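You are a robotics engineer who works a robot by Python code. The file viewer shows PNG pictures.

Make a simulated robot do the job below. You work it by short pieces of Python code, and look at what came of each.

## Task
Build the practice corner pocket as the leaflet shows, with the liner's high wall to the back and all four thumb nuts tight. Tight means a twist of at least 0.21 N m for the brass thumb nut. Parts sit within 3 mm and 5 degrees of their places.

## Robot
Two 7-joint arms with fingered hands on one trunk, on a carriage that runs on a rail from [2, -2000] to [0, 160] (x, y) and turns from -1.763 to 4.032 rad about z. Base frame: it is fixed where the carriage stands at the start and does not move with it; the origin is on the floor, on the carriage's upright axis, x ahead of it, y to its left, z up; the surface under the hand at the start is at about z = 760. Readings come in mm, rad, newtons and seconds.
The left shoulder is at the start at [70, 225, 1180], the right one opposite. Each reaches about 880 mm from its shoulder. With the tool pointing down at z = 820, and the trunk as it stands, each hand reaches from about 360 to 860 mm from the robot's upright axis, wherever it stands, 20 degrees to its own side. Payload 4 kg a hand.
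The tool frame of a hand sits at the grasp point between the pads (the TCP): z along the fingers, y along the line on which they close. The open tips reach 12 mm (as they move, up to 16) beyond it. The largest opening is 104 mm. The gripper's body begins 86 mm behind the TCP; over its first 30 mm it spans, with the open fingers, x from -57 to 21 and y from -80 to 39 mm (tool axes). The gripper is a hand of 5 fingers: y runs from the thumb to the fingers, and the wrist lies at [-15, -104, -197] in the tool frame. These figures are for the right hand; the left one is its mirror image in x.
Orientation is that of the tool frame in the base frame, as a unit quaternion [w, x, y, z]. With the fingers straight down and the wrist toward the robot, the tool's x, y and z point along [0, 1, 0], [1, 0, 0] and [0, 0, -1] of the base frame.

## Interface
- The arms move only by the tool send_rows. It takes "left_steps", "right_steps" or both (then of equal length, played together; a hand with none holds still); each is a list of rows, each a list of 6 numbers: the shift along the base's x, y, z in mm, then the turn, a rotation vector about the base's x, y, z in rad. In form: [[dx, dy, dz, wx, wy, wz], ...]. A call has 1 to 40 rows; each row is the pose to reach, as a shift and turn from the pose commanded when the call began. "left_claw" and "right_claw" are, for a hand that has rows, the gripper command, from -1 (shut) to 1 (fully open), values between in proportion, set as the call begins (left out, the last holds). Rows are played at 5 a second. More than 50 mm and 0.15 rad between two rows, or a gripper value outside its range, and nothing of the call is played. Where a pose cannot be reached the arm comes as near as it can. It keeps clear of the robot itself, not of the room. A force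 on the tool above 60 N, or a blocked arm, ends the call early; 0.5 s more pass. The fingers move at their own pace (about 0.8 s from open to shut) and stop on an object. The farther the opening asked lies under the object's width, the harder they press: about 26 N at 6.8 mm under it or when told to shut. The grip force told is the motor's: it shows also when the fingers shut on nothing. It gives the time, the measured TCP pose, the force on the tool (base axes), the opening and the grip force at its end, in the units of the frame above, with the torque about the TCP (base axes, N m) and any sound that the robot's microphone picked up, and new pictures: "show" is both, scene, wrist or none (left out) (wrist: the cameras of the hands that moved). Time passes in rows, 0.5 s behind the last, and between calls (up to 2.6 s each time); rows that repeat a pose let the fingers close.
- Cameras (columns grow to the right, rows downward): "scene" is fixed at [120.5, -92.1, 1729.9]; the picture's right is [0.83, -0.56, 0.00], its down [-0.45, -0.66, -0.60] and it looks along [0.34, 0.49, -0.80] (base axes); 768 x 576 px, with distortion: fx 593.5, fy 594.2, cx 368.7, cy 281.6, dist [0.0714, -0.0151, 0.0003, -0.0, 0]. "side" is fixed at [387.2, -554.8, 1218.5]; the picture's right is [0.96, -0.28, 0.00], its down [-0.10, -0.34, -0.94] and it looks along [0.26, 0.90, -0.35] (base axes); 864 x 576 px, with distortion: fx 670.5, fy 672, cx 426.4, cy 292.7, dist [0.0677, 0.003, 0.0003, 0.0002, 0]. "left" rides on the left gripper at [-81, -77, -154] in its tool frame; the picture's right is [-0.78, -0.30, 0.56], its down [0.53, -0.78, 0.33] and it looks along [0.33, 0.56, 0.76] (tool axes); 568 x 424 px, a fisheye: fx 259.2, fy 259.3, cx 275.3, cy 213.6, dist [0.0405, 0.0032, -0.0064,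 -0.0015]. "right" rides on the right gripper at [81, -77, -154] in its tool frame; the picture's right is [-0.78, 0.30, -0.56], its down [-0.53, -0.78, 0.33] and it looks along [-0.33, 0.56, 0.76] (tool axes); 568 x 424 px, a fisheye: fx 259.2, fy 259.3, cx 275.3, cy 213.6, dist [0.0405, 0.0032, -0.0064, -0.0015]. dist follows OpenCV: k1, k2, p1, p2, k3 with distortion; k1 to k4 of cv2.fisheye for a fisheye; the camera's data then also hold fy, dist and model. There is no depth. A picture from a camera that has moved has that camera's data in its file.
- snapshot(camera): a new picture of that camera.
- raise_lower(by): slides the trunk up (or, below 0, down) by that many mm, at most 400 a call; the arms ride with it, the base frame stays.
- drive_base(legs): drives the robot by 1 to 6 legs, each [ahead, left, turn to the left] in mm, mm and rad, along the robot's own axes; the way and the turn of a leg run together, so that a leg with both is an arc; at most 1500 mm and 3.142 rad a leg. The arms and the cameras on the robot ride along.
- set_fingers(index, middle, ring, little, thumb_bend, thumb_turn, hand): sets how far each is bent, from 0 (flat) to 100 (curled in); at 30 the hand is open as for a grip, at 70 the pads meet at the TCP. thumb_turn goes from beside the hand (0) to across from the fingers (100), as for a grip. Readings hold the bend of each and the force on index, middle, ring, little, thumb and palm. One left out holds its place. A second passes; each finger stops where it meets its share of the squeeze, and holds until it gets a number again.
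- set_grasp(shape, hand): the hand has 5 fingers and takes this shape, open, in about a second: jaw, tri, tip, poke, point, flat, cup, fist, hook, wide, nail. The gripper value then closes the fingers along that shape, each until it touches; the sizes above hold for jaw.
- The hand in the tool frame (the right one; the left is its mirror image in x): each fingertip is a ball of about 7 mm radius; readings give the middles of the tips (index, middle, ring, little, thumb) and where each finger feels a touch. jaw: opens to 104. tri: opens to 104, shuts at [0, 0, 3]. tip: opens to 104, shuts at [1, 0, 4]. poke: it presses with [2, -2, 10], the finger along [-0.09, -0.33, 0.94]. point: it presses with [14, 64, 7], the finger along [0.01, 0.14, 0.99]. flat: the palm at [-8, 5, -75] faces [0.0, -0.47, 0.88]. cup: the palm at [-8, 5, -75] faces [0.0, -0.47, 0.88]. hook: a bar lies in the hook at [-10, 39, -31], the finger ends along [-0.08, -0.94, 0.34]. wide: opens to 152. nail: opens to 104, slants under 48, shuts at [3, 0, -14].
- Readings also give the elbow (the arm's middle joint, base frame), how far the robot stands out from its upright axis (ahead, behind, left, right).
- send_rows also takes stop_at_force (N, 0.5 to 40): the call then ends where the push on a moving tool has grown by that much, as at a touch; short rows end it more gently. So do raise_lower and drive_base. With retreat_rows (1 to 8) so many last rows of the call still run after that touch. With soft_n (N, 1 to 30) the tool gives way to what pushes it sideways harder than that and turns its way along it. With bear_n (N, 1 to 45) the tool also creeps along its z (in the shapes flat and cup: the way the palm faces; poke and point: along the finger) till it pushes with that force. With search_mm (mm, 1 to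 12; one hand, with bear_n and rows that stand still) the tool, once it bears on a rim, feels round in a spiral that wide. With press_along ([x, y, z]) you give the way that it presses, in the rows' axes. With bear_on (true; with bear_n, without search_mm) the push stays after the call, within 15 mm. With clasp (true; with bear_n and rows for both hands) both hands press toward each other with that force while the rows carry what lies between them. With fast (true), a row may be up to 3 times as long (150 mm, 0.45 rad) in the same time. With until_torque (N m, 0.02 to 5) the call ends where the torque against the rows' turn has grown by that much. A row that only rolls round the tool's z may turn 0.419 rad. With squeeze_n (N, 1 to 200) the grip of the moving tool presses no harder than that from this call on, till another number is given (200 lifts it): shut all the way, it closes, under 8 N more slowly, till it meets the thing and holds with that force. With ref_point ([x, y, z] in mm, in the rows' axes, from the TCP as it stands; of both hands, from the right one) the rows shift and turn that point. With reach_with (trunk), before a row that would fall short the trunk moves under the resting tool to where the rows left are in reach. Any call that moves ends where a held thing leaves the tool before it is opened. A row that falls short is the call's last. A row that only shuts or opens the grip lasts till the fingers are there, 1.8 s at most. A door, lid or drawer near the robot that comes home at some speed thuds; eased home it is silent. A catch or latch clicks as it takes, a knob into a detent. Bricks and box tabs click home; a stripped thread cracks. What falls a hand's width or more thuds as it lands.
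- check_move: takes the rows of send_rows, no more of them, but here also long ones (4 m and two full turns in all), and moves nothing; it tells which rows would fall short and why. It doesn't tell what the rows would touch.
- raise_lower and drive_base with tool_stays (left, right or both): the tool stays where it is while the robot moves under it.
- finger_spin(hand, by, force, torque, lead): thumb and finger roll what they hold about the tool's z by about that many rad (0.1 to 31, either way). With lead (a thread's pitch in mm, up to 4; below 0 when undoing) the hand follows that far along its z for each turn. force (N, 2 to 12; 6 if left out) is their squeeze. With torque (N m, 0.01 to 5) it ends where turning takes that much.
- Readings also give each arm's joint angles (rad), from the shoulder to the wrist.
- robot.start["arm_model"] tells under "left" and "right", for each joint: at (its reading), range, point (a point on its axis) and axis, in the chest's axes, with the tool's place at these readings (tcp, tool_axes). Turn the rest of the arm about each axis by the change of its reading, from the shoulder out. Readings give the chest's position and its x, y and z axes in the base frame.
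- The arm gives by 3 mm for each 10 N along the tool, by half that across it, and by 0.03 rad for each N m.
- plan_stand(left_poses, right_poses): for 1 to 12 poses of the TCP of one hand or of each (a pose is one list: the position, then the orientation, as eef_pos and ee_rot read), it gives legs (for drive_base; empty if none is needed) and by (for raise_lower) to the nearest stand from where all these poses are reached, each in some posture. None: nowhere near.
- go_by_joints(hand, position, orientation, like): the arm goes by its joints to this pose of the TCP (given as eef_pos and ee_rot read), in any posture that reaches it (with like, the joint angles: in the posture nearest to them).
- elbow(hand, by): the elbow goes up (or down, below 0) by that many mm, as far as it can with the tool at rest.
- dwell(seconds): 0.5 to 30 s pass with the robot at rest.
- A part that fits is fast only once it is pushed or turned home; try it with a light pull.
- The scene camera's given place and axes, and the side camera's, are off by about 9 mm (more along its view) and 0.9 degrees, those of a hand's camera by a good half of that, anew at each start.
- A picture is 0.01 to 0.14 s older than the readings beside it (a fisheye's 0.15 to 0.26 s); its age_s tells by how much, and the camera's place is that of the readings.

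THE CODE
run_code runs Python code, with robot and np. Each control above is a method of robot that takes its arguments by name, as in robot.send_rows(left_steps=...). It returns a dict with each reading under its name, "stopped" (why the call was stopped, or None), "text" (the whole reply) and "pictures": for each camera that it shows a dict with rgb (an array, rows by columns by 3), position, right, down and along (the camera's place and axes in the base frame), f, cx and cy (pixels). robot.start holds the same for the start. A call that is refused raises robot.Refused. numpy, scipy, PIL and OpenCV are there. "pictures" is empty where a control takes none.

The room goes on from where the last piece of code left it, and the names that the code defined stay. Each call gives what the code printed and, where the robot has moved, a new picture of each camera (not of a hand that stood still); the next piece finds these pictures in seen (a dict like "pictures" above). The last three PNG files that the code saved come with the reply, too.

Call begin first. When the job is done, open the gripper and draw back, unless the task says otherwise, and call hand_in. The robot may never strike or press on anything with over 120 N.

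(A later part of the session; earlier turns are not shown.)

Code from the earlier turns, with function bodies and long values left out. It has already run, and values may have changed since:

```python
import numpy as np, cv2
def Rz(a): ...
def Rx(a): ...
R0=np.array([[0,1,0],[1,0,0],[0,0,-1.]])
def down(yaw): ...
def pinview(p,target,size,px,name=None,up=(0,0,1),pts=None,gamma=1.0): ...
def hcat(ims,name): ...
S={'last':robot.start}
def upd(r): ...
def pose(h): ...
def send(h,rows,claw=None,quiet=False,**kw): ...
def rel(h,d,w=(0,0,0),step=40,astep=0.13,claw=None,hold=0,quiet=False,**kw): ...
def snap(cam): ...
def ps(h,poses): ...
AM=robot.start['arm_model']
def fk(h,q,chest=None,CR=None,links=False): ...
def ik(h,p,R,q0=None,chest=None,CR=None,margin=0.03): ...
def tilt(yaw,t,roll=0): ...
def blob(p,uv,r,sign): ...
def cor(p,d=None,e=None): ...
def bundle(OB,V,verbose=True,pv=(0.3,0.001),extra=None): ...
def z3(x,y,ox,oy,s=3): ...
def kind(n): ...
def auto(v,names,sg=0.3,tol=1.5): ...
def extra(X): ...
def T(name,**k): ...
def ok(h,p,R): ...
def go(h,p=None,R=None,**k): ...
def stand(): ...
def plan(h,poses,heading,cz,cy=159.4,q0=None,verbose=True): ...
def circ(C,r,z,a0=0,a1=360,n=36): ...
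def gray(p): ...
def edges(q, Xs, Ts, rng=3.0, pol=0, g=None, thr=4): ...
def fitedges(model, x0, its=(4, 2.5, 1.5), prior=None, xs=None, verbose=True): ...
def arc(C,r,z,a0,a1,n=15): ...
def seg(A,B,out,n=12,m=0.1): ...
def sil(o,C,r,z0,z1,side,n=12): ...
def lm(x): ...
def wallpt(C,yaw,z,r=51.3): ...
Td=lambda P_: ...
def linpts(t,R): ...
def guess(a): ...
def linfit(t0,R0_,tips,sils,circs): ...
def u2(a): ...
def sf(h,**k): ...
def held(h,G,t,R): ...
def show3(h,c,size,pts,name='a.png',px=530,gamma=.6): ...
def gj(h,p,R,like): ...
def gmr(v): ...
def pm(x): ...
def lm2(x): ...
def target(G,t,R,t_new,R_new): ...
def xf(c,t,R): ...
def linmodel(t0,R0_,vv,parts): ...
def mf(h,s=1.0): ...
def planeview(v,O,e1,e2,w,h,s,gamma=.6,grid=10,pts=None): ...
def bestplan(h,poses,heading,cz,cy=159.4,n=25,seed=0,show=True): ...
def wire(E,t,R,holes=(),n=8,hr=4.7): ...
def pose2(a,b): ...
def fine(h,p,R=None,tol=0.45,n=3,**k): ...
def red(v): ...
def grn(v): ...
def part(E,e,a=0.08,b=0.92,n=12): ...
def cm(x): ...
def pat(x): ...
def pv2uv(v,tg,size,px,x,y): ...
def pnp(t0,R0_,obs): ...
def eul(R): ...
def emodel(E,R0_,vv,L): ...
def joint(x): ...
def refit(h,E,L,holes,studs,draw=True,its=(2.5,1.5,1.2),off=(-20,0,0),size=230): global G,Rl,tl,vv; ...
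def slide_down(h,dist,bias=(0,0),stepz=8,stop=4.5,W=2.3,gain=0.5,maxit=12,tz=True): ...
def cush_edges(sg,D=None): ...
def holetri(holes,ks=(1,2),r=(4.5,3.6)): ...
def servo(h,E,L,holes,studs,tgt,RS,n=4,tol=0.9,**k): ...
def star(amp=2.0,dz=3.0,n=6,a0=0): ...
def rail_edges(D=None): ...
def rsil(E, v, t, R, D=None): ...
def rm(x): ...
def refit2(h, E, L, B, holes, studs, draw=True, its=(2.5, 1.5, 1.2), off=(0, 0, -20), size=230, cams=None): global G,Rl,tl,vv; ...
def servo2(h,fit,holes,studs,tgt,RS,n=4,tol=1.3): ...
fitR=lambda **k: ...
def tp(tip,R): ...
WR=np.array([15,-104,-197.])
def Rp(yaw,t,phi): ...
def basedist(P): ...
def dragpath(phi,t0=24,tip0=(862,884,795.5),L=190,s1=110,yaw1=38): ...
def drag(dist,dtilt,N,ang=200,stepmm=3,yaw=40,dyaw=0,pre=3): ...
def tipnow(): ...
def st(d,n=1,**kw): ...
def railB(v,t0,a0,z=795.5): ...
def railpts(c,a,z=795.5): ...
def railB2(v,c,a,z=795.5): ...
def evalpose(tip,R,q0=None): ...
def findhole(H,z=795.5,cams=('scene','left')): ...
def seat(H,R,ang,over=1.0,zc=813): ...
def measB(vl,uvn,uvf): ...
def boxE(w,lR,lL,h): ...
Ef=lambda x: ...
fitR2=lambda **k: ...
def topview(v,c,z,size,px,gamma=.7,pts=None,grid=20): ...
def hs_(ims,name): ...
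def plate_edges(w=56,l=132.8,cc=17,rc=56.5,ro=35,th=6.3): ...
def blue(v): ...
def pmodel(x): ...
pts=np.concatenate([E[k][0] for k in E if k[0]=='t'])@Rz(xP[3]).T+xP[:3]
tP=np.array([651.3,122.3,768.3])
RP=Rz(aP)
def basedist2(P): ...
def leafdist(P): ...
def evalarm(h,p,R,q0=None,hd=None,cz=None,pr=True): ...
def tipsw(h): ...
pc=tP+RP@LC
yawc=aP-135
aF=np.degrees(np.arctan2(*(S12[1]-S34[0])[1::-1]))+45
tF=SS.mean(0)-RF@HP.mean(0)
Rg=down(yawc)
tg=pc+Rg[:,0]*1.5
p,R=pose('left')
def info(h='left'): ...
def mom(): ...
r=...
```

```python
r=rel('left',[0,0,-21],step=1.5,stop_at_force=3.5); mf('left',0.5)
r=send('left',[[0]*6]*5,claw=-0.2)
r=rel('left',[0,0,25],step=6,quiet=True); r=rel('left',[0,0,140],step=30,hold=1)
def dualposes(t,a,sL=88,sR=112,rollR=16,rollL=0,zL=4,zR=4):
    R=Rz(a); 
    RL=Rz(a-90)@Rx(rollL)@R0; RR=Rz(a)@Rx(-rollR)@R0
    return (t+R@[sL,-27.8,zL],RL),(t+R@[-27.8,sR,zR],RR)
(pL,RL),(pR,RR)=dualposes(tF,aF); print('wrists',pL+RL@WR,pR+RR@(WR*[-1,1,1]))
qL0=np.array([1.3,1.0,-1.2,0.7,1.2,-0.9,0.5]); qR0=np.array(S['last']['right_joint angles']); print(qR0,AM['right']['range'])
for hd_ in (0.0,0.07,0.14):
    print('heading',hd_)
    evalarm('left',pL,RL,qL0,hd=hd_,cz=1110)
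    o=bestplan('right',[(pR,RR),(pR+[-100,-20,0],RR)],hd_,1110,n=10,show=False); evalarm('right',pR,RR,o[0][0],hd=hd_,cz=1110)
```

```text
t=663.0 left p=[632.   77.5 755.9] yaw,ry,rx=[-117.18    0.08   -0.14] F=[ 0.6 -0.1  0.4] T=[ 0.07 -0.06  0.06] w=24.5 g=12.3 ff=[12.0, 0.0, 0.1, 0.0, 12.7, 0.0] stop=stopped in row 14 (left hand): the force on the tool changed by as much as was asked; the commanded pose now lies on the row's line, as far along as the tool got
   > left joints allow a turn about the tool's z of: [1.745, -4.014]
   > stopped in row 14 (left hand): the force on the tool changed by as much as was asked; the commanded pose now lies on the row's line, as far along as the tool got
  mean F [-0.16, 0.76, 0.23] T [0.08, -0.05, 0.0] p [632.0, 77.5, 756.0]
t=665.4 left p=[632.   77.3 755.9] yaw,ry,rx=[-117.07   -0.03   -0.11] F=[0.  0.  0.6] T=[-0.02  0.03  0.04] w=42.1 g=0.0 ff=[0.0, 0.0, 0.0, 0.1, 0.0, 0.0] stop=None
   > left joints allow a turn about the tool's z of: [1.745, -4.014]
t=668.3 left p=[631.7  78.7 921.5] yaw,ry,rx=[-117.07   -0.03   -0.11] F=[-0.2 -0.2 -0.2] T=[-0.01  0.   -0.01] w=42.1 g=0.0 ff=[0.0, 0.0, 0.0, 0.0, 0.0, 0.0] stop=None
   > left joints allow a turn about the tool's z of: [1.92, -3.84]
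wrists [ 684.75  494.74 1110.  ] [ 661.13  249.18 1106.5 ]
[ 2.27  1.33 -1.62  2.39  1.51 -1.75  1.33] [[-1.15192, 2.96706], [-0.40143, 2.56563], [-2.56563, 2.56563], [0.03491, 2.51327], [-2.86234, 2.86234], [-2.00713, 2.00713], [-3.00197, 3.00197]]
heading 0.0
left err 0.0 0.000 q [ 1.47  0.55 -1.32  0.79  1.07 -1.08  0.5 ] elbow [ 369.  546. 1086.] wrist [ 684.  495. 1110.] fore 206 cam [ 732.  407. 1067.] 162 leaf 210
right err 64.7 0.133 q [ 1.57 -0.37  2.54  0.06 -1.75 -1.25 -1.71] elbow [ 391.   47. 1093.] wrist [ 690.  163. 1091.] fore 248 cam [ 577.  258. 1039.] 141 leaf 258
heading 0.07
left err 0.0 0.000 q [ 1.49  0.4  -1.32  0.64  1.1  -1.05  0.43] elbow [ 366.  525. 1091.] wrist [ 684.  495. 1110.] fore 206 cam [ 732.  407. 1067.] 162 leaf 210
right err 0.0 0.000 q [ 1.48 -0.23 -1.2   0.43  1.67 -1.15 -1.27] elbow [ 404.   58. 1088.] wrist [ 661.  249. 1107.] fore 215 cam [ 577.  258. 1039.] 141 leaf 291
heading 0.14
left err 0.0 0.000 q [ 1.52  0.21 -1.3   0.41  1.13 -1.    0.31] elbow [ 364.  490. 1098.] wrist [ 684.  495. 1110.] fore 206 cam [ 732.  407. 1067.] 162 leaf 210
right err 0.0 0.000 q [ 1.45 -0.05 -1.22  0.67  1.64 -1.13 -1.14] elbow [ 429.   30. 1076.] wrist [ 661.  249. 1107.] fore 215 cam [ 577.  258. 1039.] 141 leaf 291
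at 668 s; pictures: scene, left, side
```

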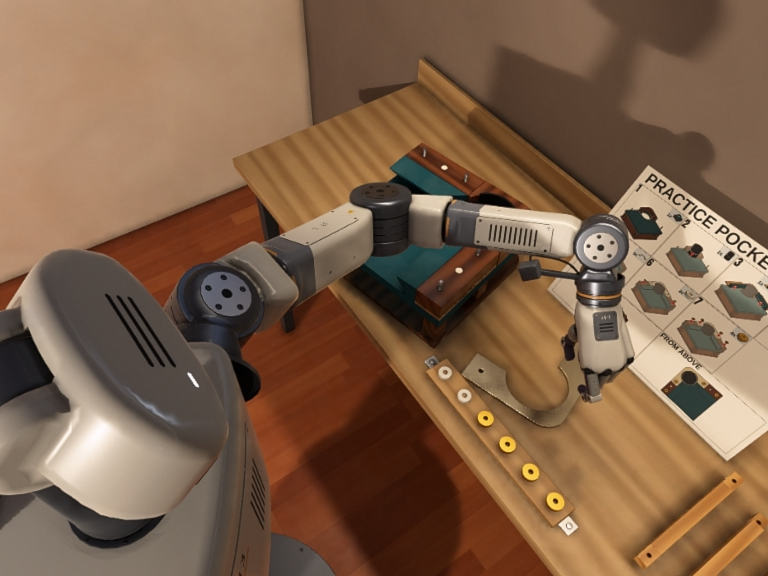

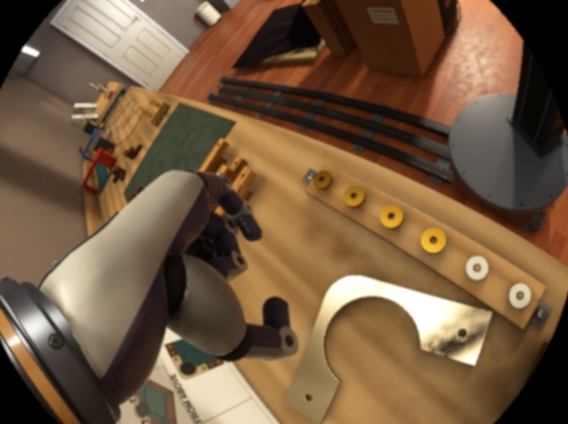

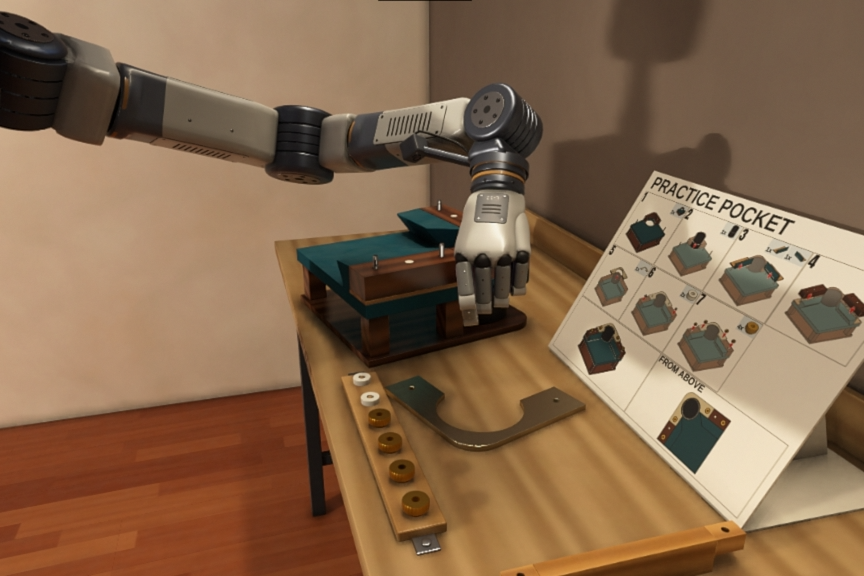

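```python
vs=cor(snap('scene')); vd=cor(snap('side')); vl=cor(snap('left'))
hcat([pinview(v,np.array([530,190,782.]),150,790,gamma=.7) for v in (vd,vl)],'a.png')
hcat([pinview(v,np.array([530,50,782.]),150,790,gamma=.7) for v in (vd,vl)],'b.png')
hs_([topview(vs,(650,50),761,700,900,grid=50)],'c.png')
```

```text
at 668 s; pictures: a.png, b.png, c.png
```

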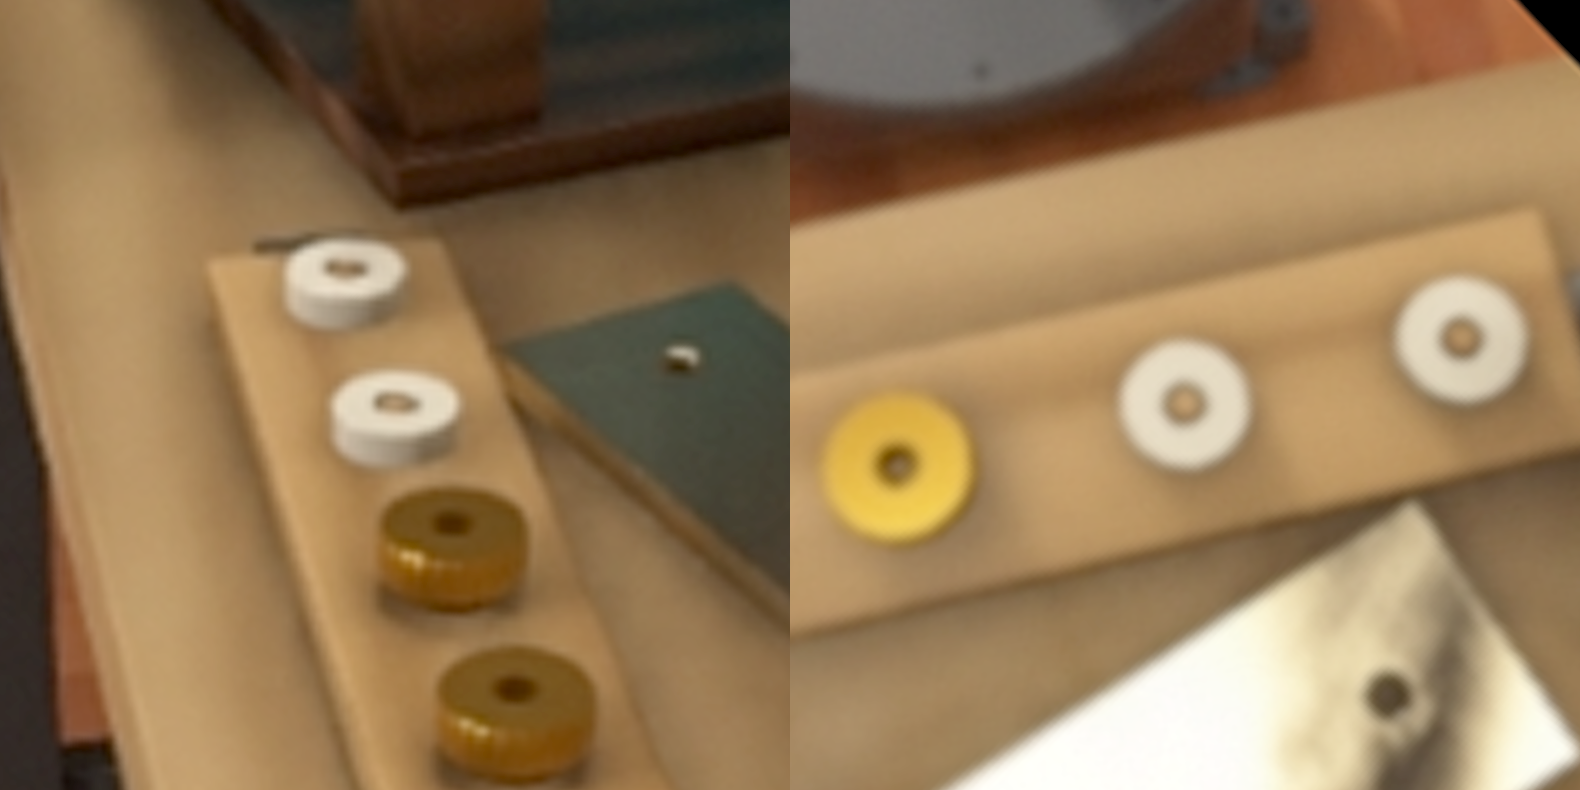

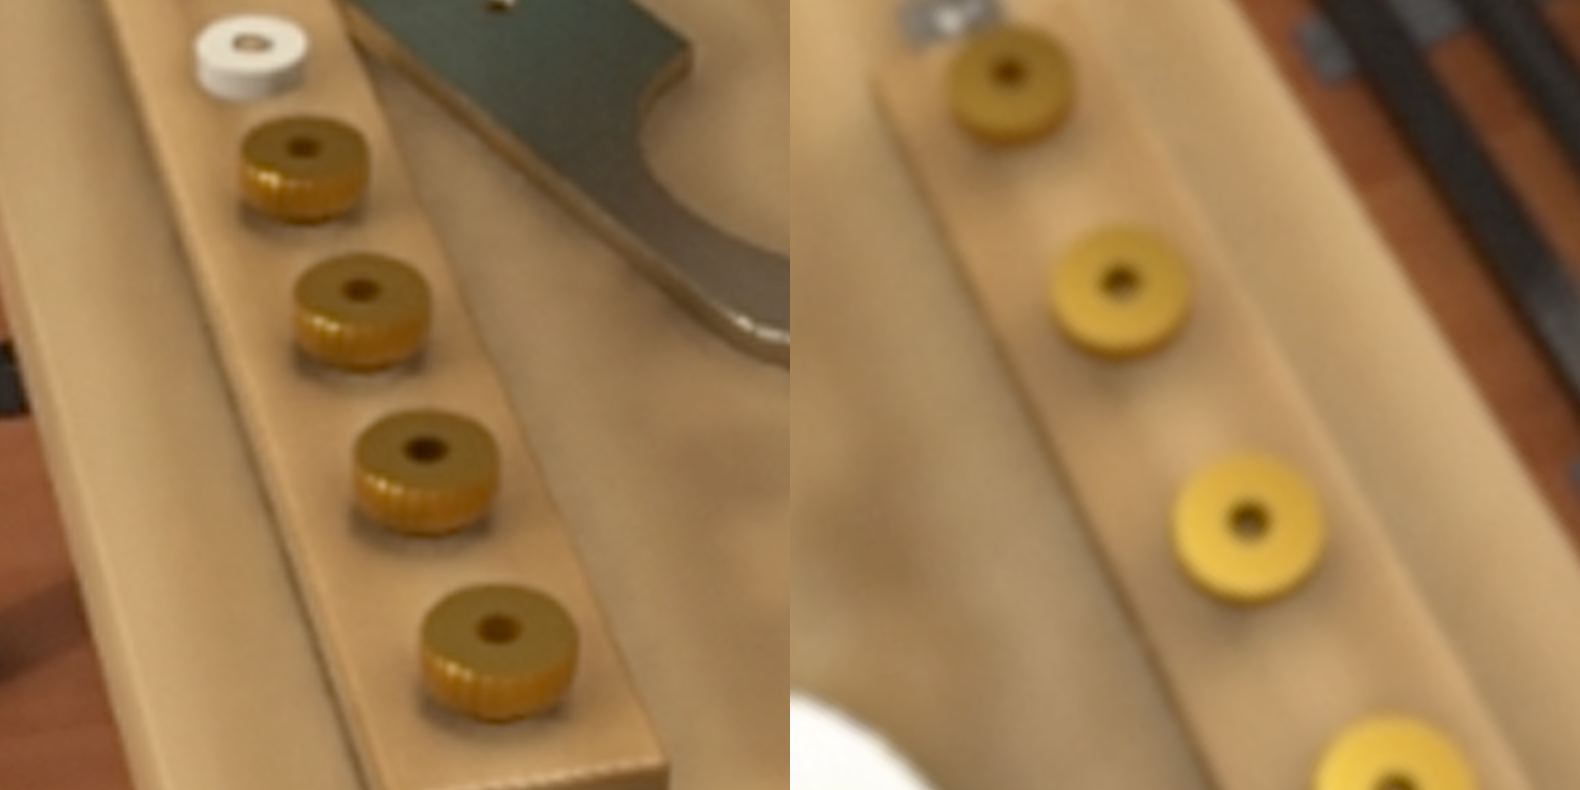

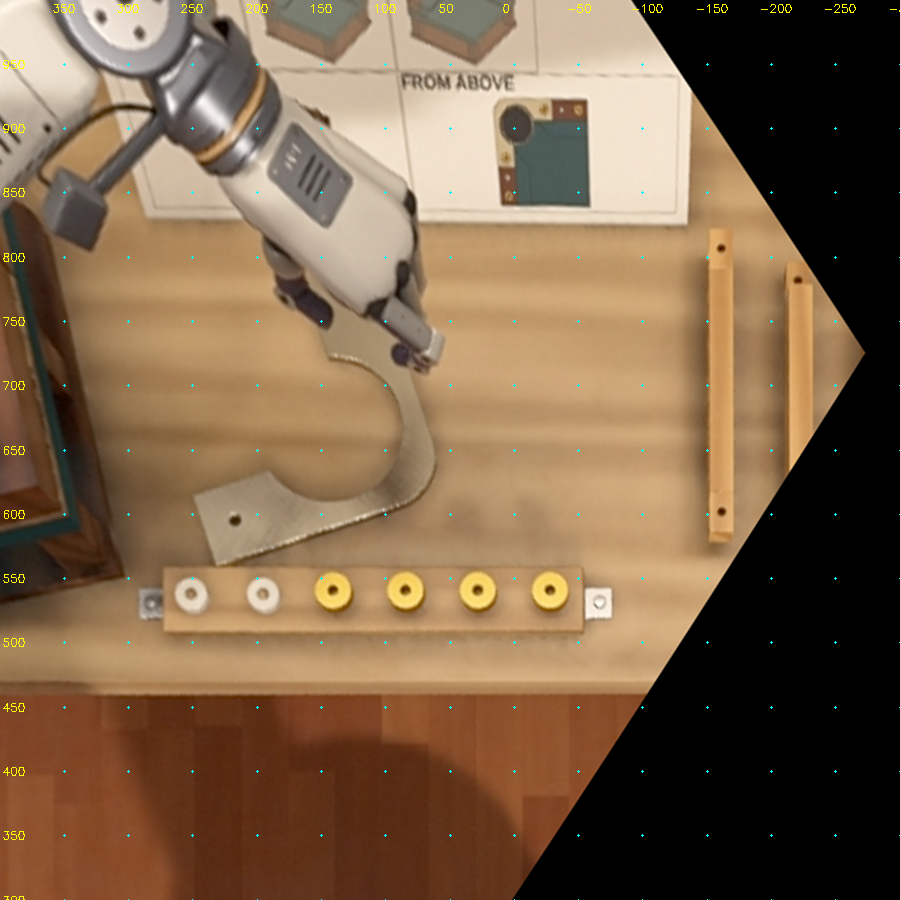

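```python
def fitdisc(c,z,r,views,chan,pol,h=None,fixr=False,its=(2.5,1.5,1.2),verbose=False,half=80,bot=()):
    # far half of the top rim is a clean silhouette in every view; near half of the bottom rim in views listed in bot
    def m(x):
        out=[]
        for k,v in enumerate(views):
            a=np.degrees(np.arctan2(x[1]-v['position'][1],x[0]-v['position'][0]))
            out.append((v,*arc(x[:2],x[3],x[2],a-half,a+half,18),pol,chan(v)))
            if k in bot: out.append((v,*arc(x[:2],x[3],x[2]-x[4],a+180-half,a+180+half,18),pol,chan(v)))
        return out
    return fitedges(m,np.r_[c[:2],z,r,h or 8],its=its,prior=[5,5,5,.05 if fixr else 2,1],verbose=verbose)
def yel(v): 
    a=v['rgb'].astype(np.float32); return 200*a[...,2]/(a[...,0]+20)
WS={}
for n,c in (('W1',(529.5,244.5)),('W2',(529.6,189.6))):
    WS[n]=fitdisc(c,779,12,[vs,vd,vl],blue,-1,h=8,bot=(0,1),verbose=True)
for n,c in (('N1',(529.7,134.7)),('N2',(529.9,79.8)),('N3',(530.1,25.1)),('N4',(530.2,-29.7))):
    WS[n]=fitdisc(c,786.7,14,[vs,vd,vl],yel,1,h=10,bot=(0,1),verbose=True)
for y in (0,-25): evalarm('left',np.array([529.6,189.6,765]),down(y)); evalarm('left',np.array([630,32,755.]),down(y))
```

```text
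fit [530.46 245.45 780.47  11.16   7.89] n 88 med 0.17 [(18, 0.09), (18, 0.2), (18, -0.08), (11, -0.13), (18, -0.05)]
fit [530.36 190.07 780.61  11.24   7.87] n 87 med 0.12 [(18, 0.0), (18, 0.29), (18, -0.05), (10, -0.2), (18, -0.06)]
fit [532.1  135.55 784.24  15.42   7.97] n 85 med 0.18 [(18, -0.13), (18, 0.1), (13, 0.15), (13, -0.04), (18, -0.02)]
fit [532.13  80.93 784.23  15.24   8.13] n 84 med 0.15 [(17, -0.13), (18, 0.0), (13, 0.08), (13, -0.05), (18, 0.07)]
fit [532.11  25.97 784.16  15.13   7.94] n 83 med 0.16 [(18, -0.25), (18, -0.05), (13, 0.07), (11, 0.1), (18, 0.21)]
fit [532.19 -29.19 784.16  15.26   7.13] n 80 med 0.20 [(18, -0.11), (18, -0.06), (12, -0.01), (12, 0.13), (15, 0.27)]
left err 0.0 0.000 q [-0.16  0.3  -0.03  2.18 -0.12 -1.51  0.71] elbow [209. 413. 850.] wrist [425. 205. 962.] fore 169 cam [453. 109. 919.] 216 leaf 395
left err 0.0 0.000 q [ 0.53  0.47 -0.7   1.6   0.09 -1.49  1.18] elbow [401. 340. 915.] wrist [526.  47. 952.] fore 126 cam [553. -49. 909.] 349 leaf 300
left err 0.0 0.000 q [-0.2   0.28  0.14  2.18  0.21 -1.35  0.17] elbow [194. 417. 850.] wrist [441. 247. 962.] fore 136 cam [426. 149. 919.] 198 leaf 419
left err 0.0 0.000 q [ 0.44  0.51 -0.55  1.65  0.26 -1.25  0.69] elbow [386. 366. 907.] wrist [542.  90. 952.] fore 115 cam [526.  -9. 909.] 310 leaf 325
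at 668 s; pictures: none, as the robot has not moved
```

```python
def armrep(h):
    r=S['last']; L=fk(h,np.array(r[h+'_joint angles']),links=True)[2]
    print('   q',r[h+'_joint angles'],'elbow',r[h+'_elbow'],'arm-base %.0f'%basedist2(np.r_[np.linspace(L[1],L[3],6),np.linspace(L[3],L[5],12)]).min(),'chest',stand()[0])
W2=np.array([530.0,190.0,780.]); W1=np.array([530.0,245.0,780.])
r=go('left',np.array([590,130,930.]),down(-60),step=25,astep=.1,claw=-0.33,quiet=True); armrep('left')
Rw=down(-15); r=go('left',np.r_[W2[:2],900]+Rw[:,0]*1.5,Rw,step=25,astep=.1,quiet=True); armrep('left')
r=go('left',np.r_[W2[:2],790]+Rw[:,0]*1.5,Rw,step=15,hold=3,stop_at_force=3); armrep('left')
T_=tipsw('left')[[0,4]]; print(T_,T_.mean(0))
vv=show3('left',W2+[0,0,8],90,np.r_[T_,[W2]])
```

```text
q [0.824, 1.246, -0.85, 2.032, 1.225, -1.037, 0.251] elbow [435.5, 528.2, 1100.5] arm-base 208 chest [   0.3  159.2 1173.3]
   q [0.623, 1.349, -0.883, 2.398, 0.641, -1.377, 1.368] elbow [413.8, 553.1, 1112.8] arm-base 226 chest [  -0.5  159.2 1177.1]
t=677.8 left p=[529.6 192.  790.4] yaw,ry,rx=[-15.11   0.13   0.39] F=[0.1 0.6 0.2] T=[ 0.01 -0.01  0.01] w=34.4 g=0.0 ff=[0.0, 0.0, 0.0, 0.1, 0.0, 0.1] stop=None
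   > left joints allow a turn about the tool's z of: [0.873, -1.571]
   q [0.476, 1.239, -1.049, 2.232, 0.332, -1.223, 1.463] elbow [406.7, 541.8, 1068.6] arm-base 156 chest [  -0.5  159.9 1176.5]
[[552.23 183.63 802.23]
 [504.55 197.31 805.15]] [528.39 190.47 803.69]
at 678 s; pictures: scene, left, side, a.png
```

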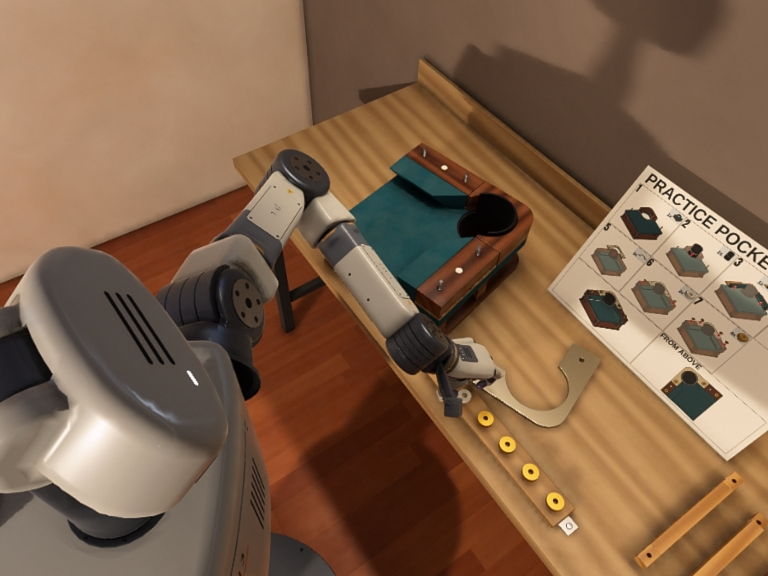

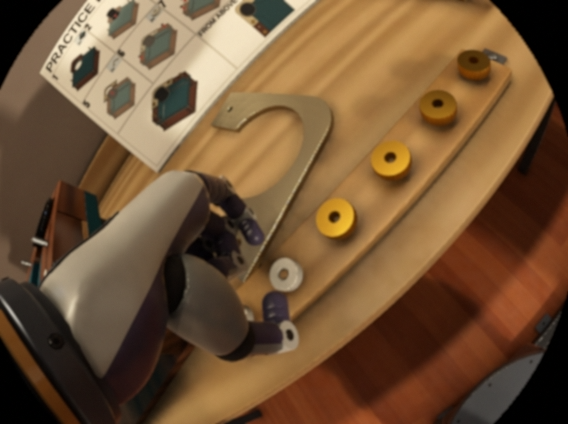

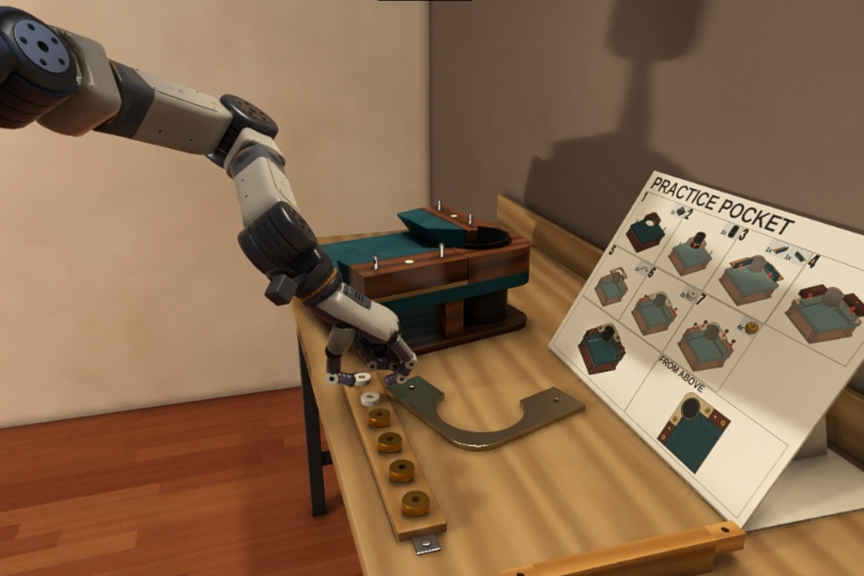

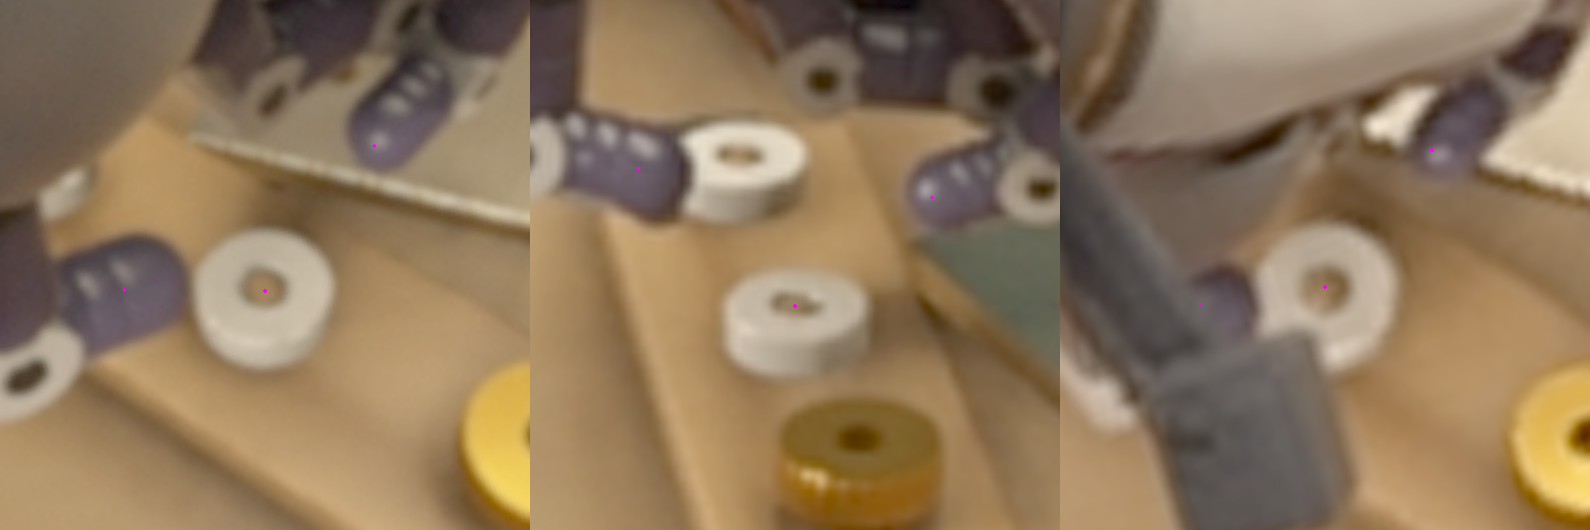

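```python
r=rel('left',[0,0,-14],step=5,quiet=True)
r=rel('left',[0,0,-15],step=1.5,stop_at_force=2); info(); T_=tipsw('left')[[0,4]]; print(T_)
r=send('left',[[0]*6]*3,bear_n=3); info()
r=send('left',[[0]*6]*8,claw=-1,squeeze_n=5,bear_n=3); info()
r=rel('left',[0,0,24],step=4,hold=3); info()
p,R=pose('left'); vv=show3('left',p+[0,0,8],90,None)
```

```text
t=681.0 left p=[531.2 191.9 765.2] yaw,ry,rx=[-15.11   0.13   0.39] F=[0.6 0.1 0.2] T=[-0.02  0.01 -0.02] w=35.4 g=0.1 ff=[0.4, 0.0, 0.1, 0.1, 0.0, 0.1] stop=stopped in row 9 (left hand): the force on the tool changed by as much as was asked; the commanded pose now lies on the row's line, as far along as the tool got
   > left joints allow a turn about the tool's z of: [0.873, -1.745]
   > stopped in row 9 (left hand): the force on the tool changed by as much as was asked; the commanded pose now lies on the row's line, as far along as the tool got
   tips [-1.8, 25.5, -13.7] [-1.3, -25.6, -14.7] touch [[-5.1, 20.7, -6.6]]
[[555.35 183.41 778.83]
 [506.15 197.21 779.95]]
t=682.0 left p=[532.2 191.7 765. ] yaw,ry,rx=[-14.95   0.02   0.16] F=[0.8 0.8 3.6] T=[-0.01 -0.03  0.04] w=35.3 g=0.0 ff=[3.5, 0.1, 0.0, 0.0, 0.4, 0.0] stop=None
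   > left joints allow a turn about the tool's z of: [0.873, -1.745]
   tips [-2.2, 24.3, -14.1] [-1.3, -25.6, -14.7] touch [[-5.5, 20.9, -6.7], [-1.3, -25.9, -7.6]]
t=684.1 left p=[532.8 191.7 765.2] yaw,ry,rx=[-15.11   0.02   0.16] F=[-0.1  0.   4.6] T=[-0.07 -0.07  0.01] w=18.9 g=5.0 ff=[9.7, 0.0, 0.1, 0.1, 6.1, 0.1] stop=None
   > left joints allow a turn about the tool's z of: [0.873, -1.745]
   tips [-2.3, 15.3, -14.0] [-1.7, -19.7, -15.4] touch [[-3.1, 10.9, -9.6], [-0.6, -13.6, -11.7]]
t=686.0 left p=[531.6 191.8 788.1] yaw,ry,rx=[-15.11   0.2    0.3 ] F=[ 0.5 -0.3  0.3] T=[-0.01  0.05 -0.01] w=18.4 g=4.8 ff=[5.0, 0.1, 0.0, 0.0, 5.1, 0.0] stop=None
   > left joints allow a turn about the tool's z of: [0.873, -1.571]
   tips [-3.4, 13.5, -12.0] [-1.7, -19.7, -15.4] touch [[-1.6, 9.0, -12.3], [-0.6, -15.0, -12.3]]
at 686 s; pictures: scene, left, side, a.png
```

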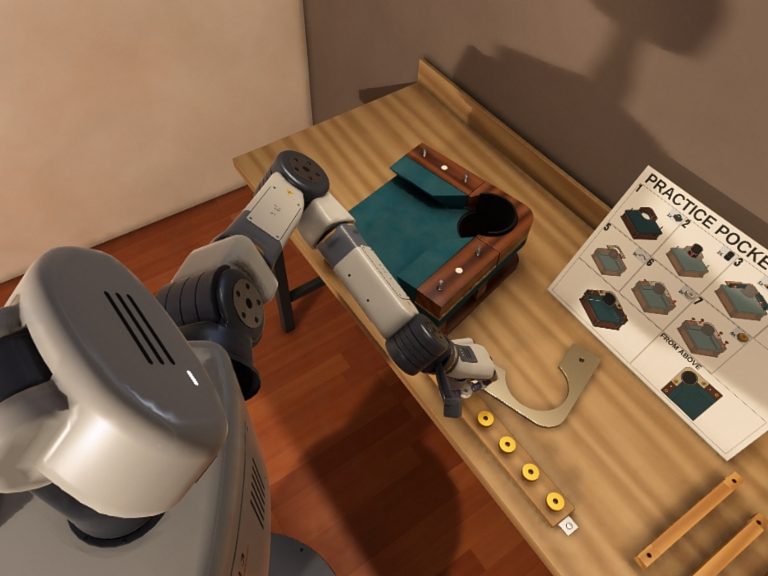

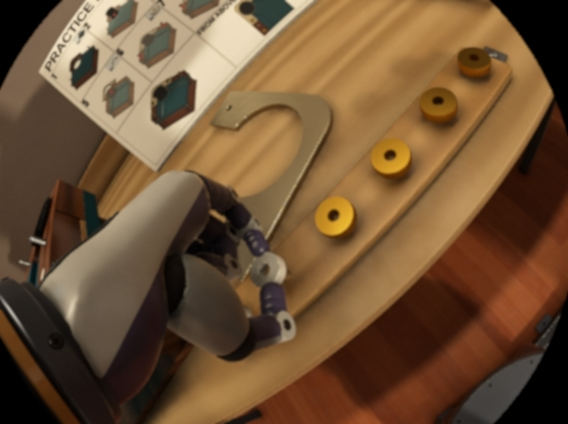

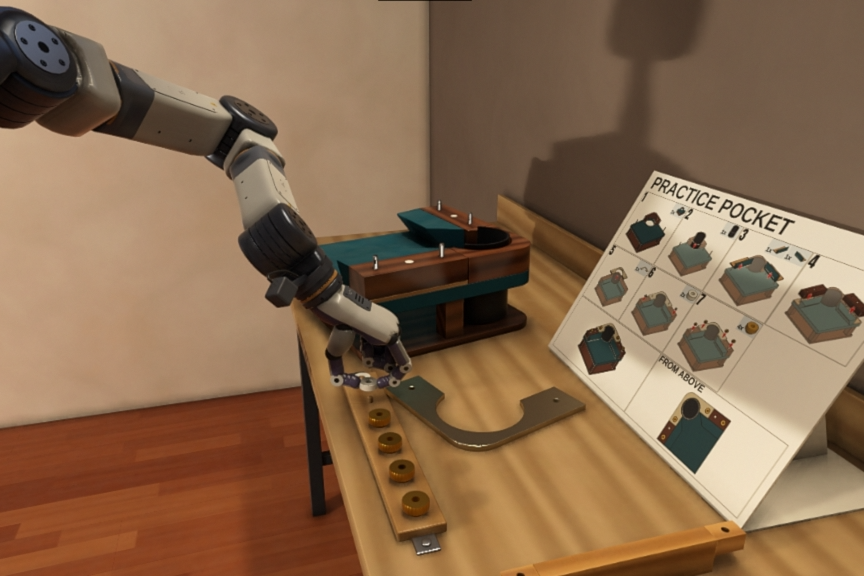

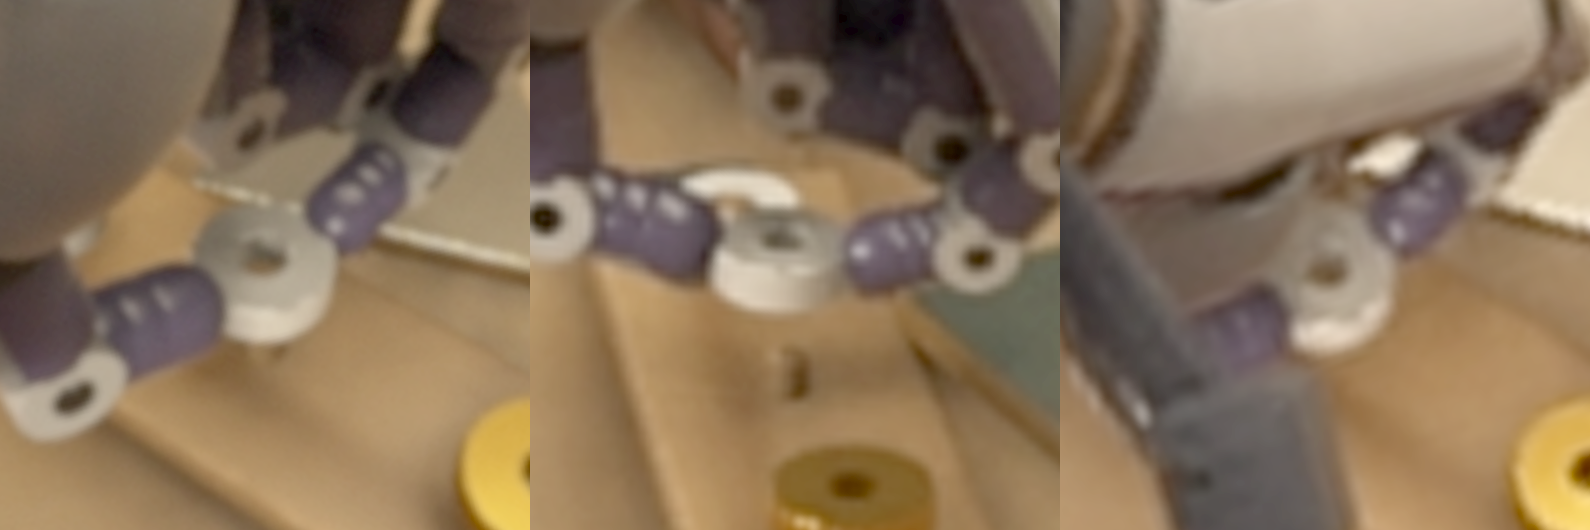

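```python
WP=np.array([630,32,768.5])
r=go('left',np.array([585,150,815.]),Rw,step=15,quiet=True)
r=go('left',np.r_[WP[:2]+Rw[:2,0]*2+Rw[:2,1]*3,775],Rw,step=15,hold=2,quiet=True); armrep('left')
r=rel('left',[0,0,-25],step=1.5,stop_at_force=2); info()
r=send('left',[[0]*6]*5,claw=-0.33)
r=rel('left',[0,0,20],step=5,quiet=True); r=rel('left',[0,0,50],step=20,hold=3,quiet=True)
vs=cor(snap('scene')); vd=cor(snap('side')); vl=cor(snap('left'))
xw=fitdisc(WP,768.5,11.3,[vs,vd,vl],blue,-1,h=8,bot=(1,),verbose=True,its=(4,2.5,1.5))
hs_([topview(v,(660,120),768.3,290,530,pts=pts,grid=0) for v in (vs,vd,vl)],'a.png')
```

```text
q [0.756, 0.714, -1.045, 1.667, 0.391, -1.278, 1.196] elbow [453.6, 380.5, 989.3] arm-base 107 chest [  -0.6  160.1 1176.8]
t=693.8 left p=[631.3  31.4 752.2] yaw,ry,rx=[-15.11  -0.13  -0.39] F=[ 0.9 -0.6  0.5] T=[0.01 0.01 0.  ] w=19.6 g=5.1 ff=[6.1, 0.0, 0.1, 0.0, 5.6, 0.0] stop=stopped in row 17 (left hand): the force on the tool changed by as much as was asked; the commanded pose now lies on the row's line, as far along as the tool got
   > left joints allow a turn about the tool's z of: [2.618, -2.269]
   > stopped in row 17 (left hand): the force on the tool changed by as much as was asked; the commanded pose now lies on the row's line, as far along as the tool got
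   tips [-2.5, 14.3, -13.6] [-1.7, -19.7, -15.4] touch [[-0.9, 10.0, -12.3], [-1.8, -13.5, -14.0]]
t=695.9 left p=[632.4  33.3 753.8] yaw,ry,rx=[-15.11  -0.13  -0.39] F=[0.1 0.1 1. ] T=[-0.04 -0.02  0.03] w=35.7 g=0.2 ff=[1.6, 0.1, 0.0, 0.1, 0.1, 0.0] stop=None
   > left joints allow a turn about the tool's z of: [2.618, -2.269]
fit [628.59  31.14 769.58  11.53   7.59] n 75 med 0.14 [(18, -0.33), (18, -0.05), (16, 0.14), (18, 0.1)]
at 698 s; pictures: scene, left, side, a.png
```

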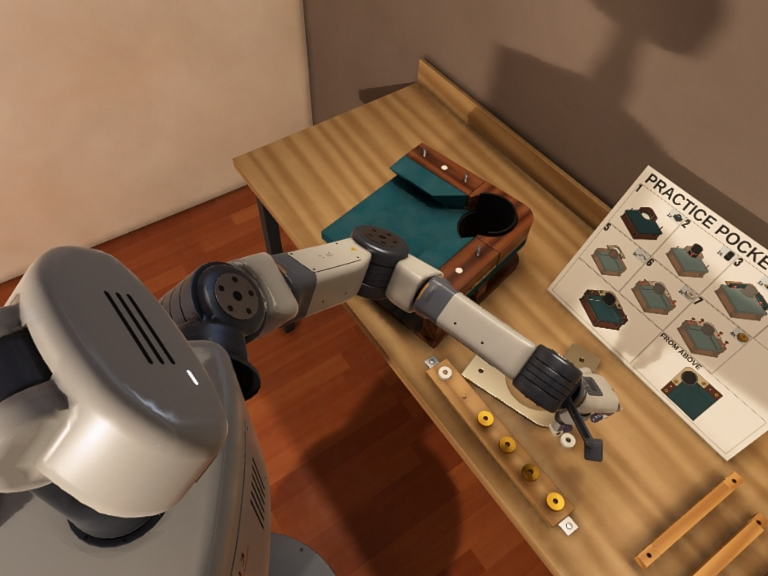

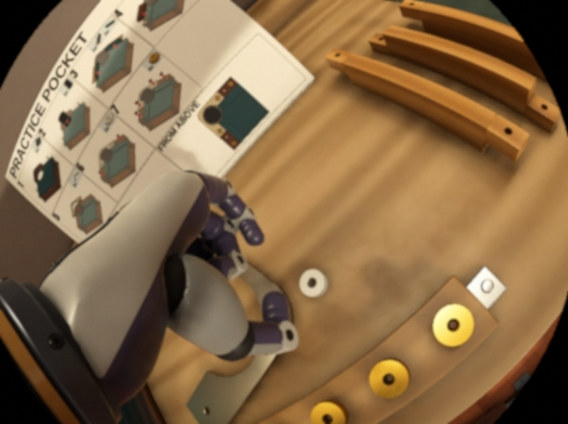

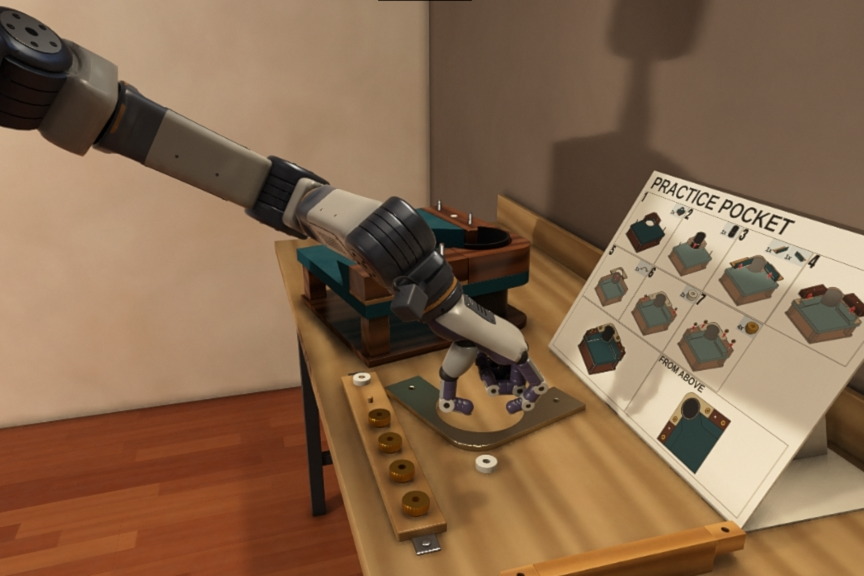

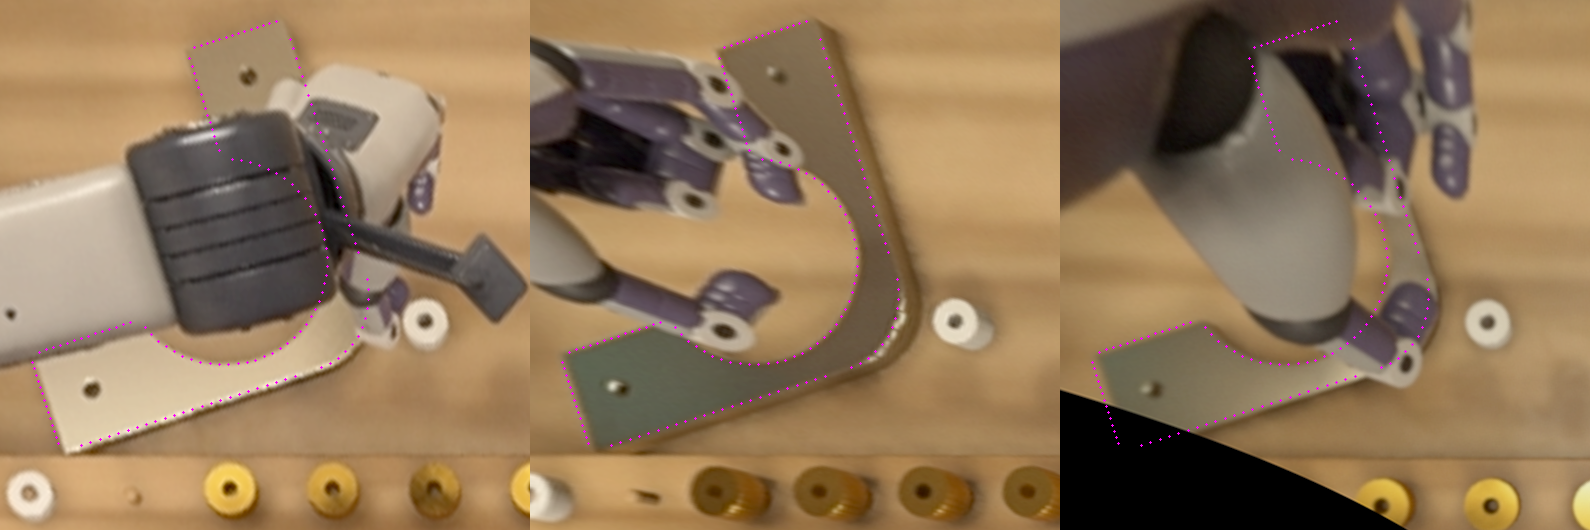

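```python
WP=np.array([628.5,31,768.5]); Rg=down(yawc); tg=pc+Rg[:,0]*1.5+Rg[:,1]*1.0
r=go('left',np.r_[tg[:2],830],Rg,step=20,astep=.1,claw=-0.2,quiet=True); armrep('left')
r=go('left',np.r_[tg[:2],772],Rg,step=10,hold=2,stop_at_force=3,quiet=True); armrep('left'); print((tipsw('left')[[0,4]]-tP)@RP)
p,R=pose('left')
r=rel('left',np.r_[tg[:2]-p[:2],-21],step=1.5,stop_at_force=2.5,quiet=True); print((tipsw('left')[[0,4]]-tP)@RP)
r=send('left',[[0]*6]*3,bear_n=4,quiet=True)
r=send('left',[[0]*6]*8,claw=-1,squeeze_n=5,bear_n=4,quiet=True)
r=send('left',[[0]*6]*4,claw=-1,squeeze_n=10,bear_n=4); info(); G=pose('left')
r=rel('left',[0,0,17],step=2,hold=1); info()
r=rel('left',[20,-73,0],step=4,hold=2); info(); armrep('left')
VP=[cor(snap(k)) for k in ('scene','side','left')]
ptsd=pts+np.r_[pose('left')[0][:2]-G[0][:2],0]
hs_([topview(v,(680,70),775,290,530,pts=np.r_[ptsd,[WP]],grid=0) for v in VP],'a.png')
```

```text
q [0.965, 0.843, -1.023, 1.285, 1.789, -1.272, -1.243] elbow [478.6, 404.4, 1047.9] arm-base 123 chest [  -0.4  159.8 1176.4]
   q [0.888, 0.785, -1.028, 1.187, 1.759, -1.21, -1.335] elbow [472.2, 393.5, 1024.8] arm-base 91 chest [  -0.5  159.9 1176.4]
[[-54.73 -54.38  17.56]
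 [-14.31 -14.05  19.54]]
[[-54.95 -54.41  -0.14]
 [-14.53 -14.09   1.84]]
t=713.2 left p=[629.7  78.3 753.3] yaw,ry,rx=[-117.29    0.17    0.2 ] F=[-0.1  1.2  3.9] T=[ 0.01  0.03 -0.09] w=26.4 g=10.2 ff=[12.0, 0.0, 0.0, 0.1, 9.9, 0.1] stop=None
   > left joints allow a turn about the tool's z of: [1.745, -4.014]
   tips [-3.1, 19.8, -14.0] [-2.2, -21.6, -14.2] touch [[-1.4, 15.6, -9.2], [-6.1, -16.6, -11.0]]
t=715.3 left p=[631.5  78.1 768.6] yaw,ry,rx=[-117.18    0.14    0.08] F=[ 0.  -0.1 -1.9] T=[-0.03  0.02 -0.11] w=25.3 g=9.7 ff=[7.7, 0.0, 0.0, 0.0, 8.1, 0.0] stop=None
   > left joints allow a turn about the tool's z of: [1.745, -2.967]
   tips [-3.3, 19.7, -13.9] [-2.0, -22.2, -14.1] touch [[0.9, 14.5, -7.7], [-4.7, -16.8, -9.4]]
t=719.6 left p=[649.5   4.5 767.9] yaw,ry,rx=[-117.07    0.41    0.25] F=[-0.1 -0.8 -1.6] T=[-0.08  0.06 -0.01] w=24.3 g=10.6 ff=[9.8, 0.0, 0.0, 0.0, 10.0, 0.0] stop=None
   > left joints allow a turn about the tool's z of: [0.524, -3.665]
   tips [-1.3, 18.1, -12.8] [-2.0, -22.2, -14.1] touch [[-0.3, 15.1, -7.0], [-0.3, -17.3, -8.1]]
   q [0.993, 0.552, -1.033, 0.911, 1.693, -1.243, -1.363] elbow [484.1, 310.1, 1019.1] arm-base 114 chest [   0.5  159.5 1176.7]
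at 720 s; pictures: scene, left, side, a.png
```

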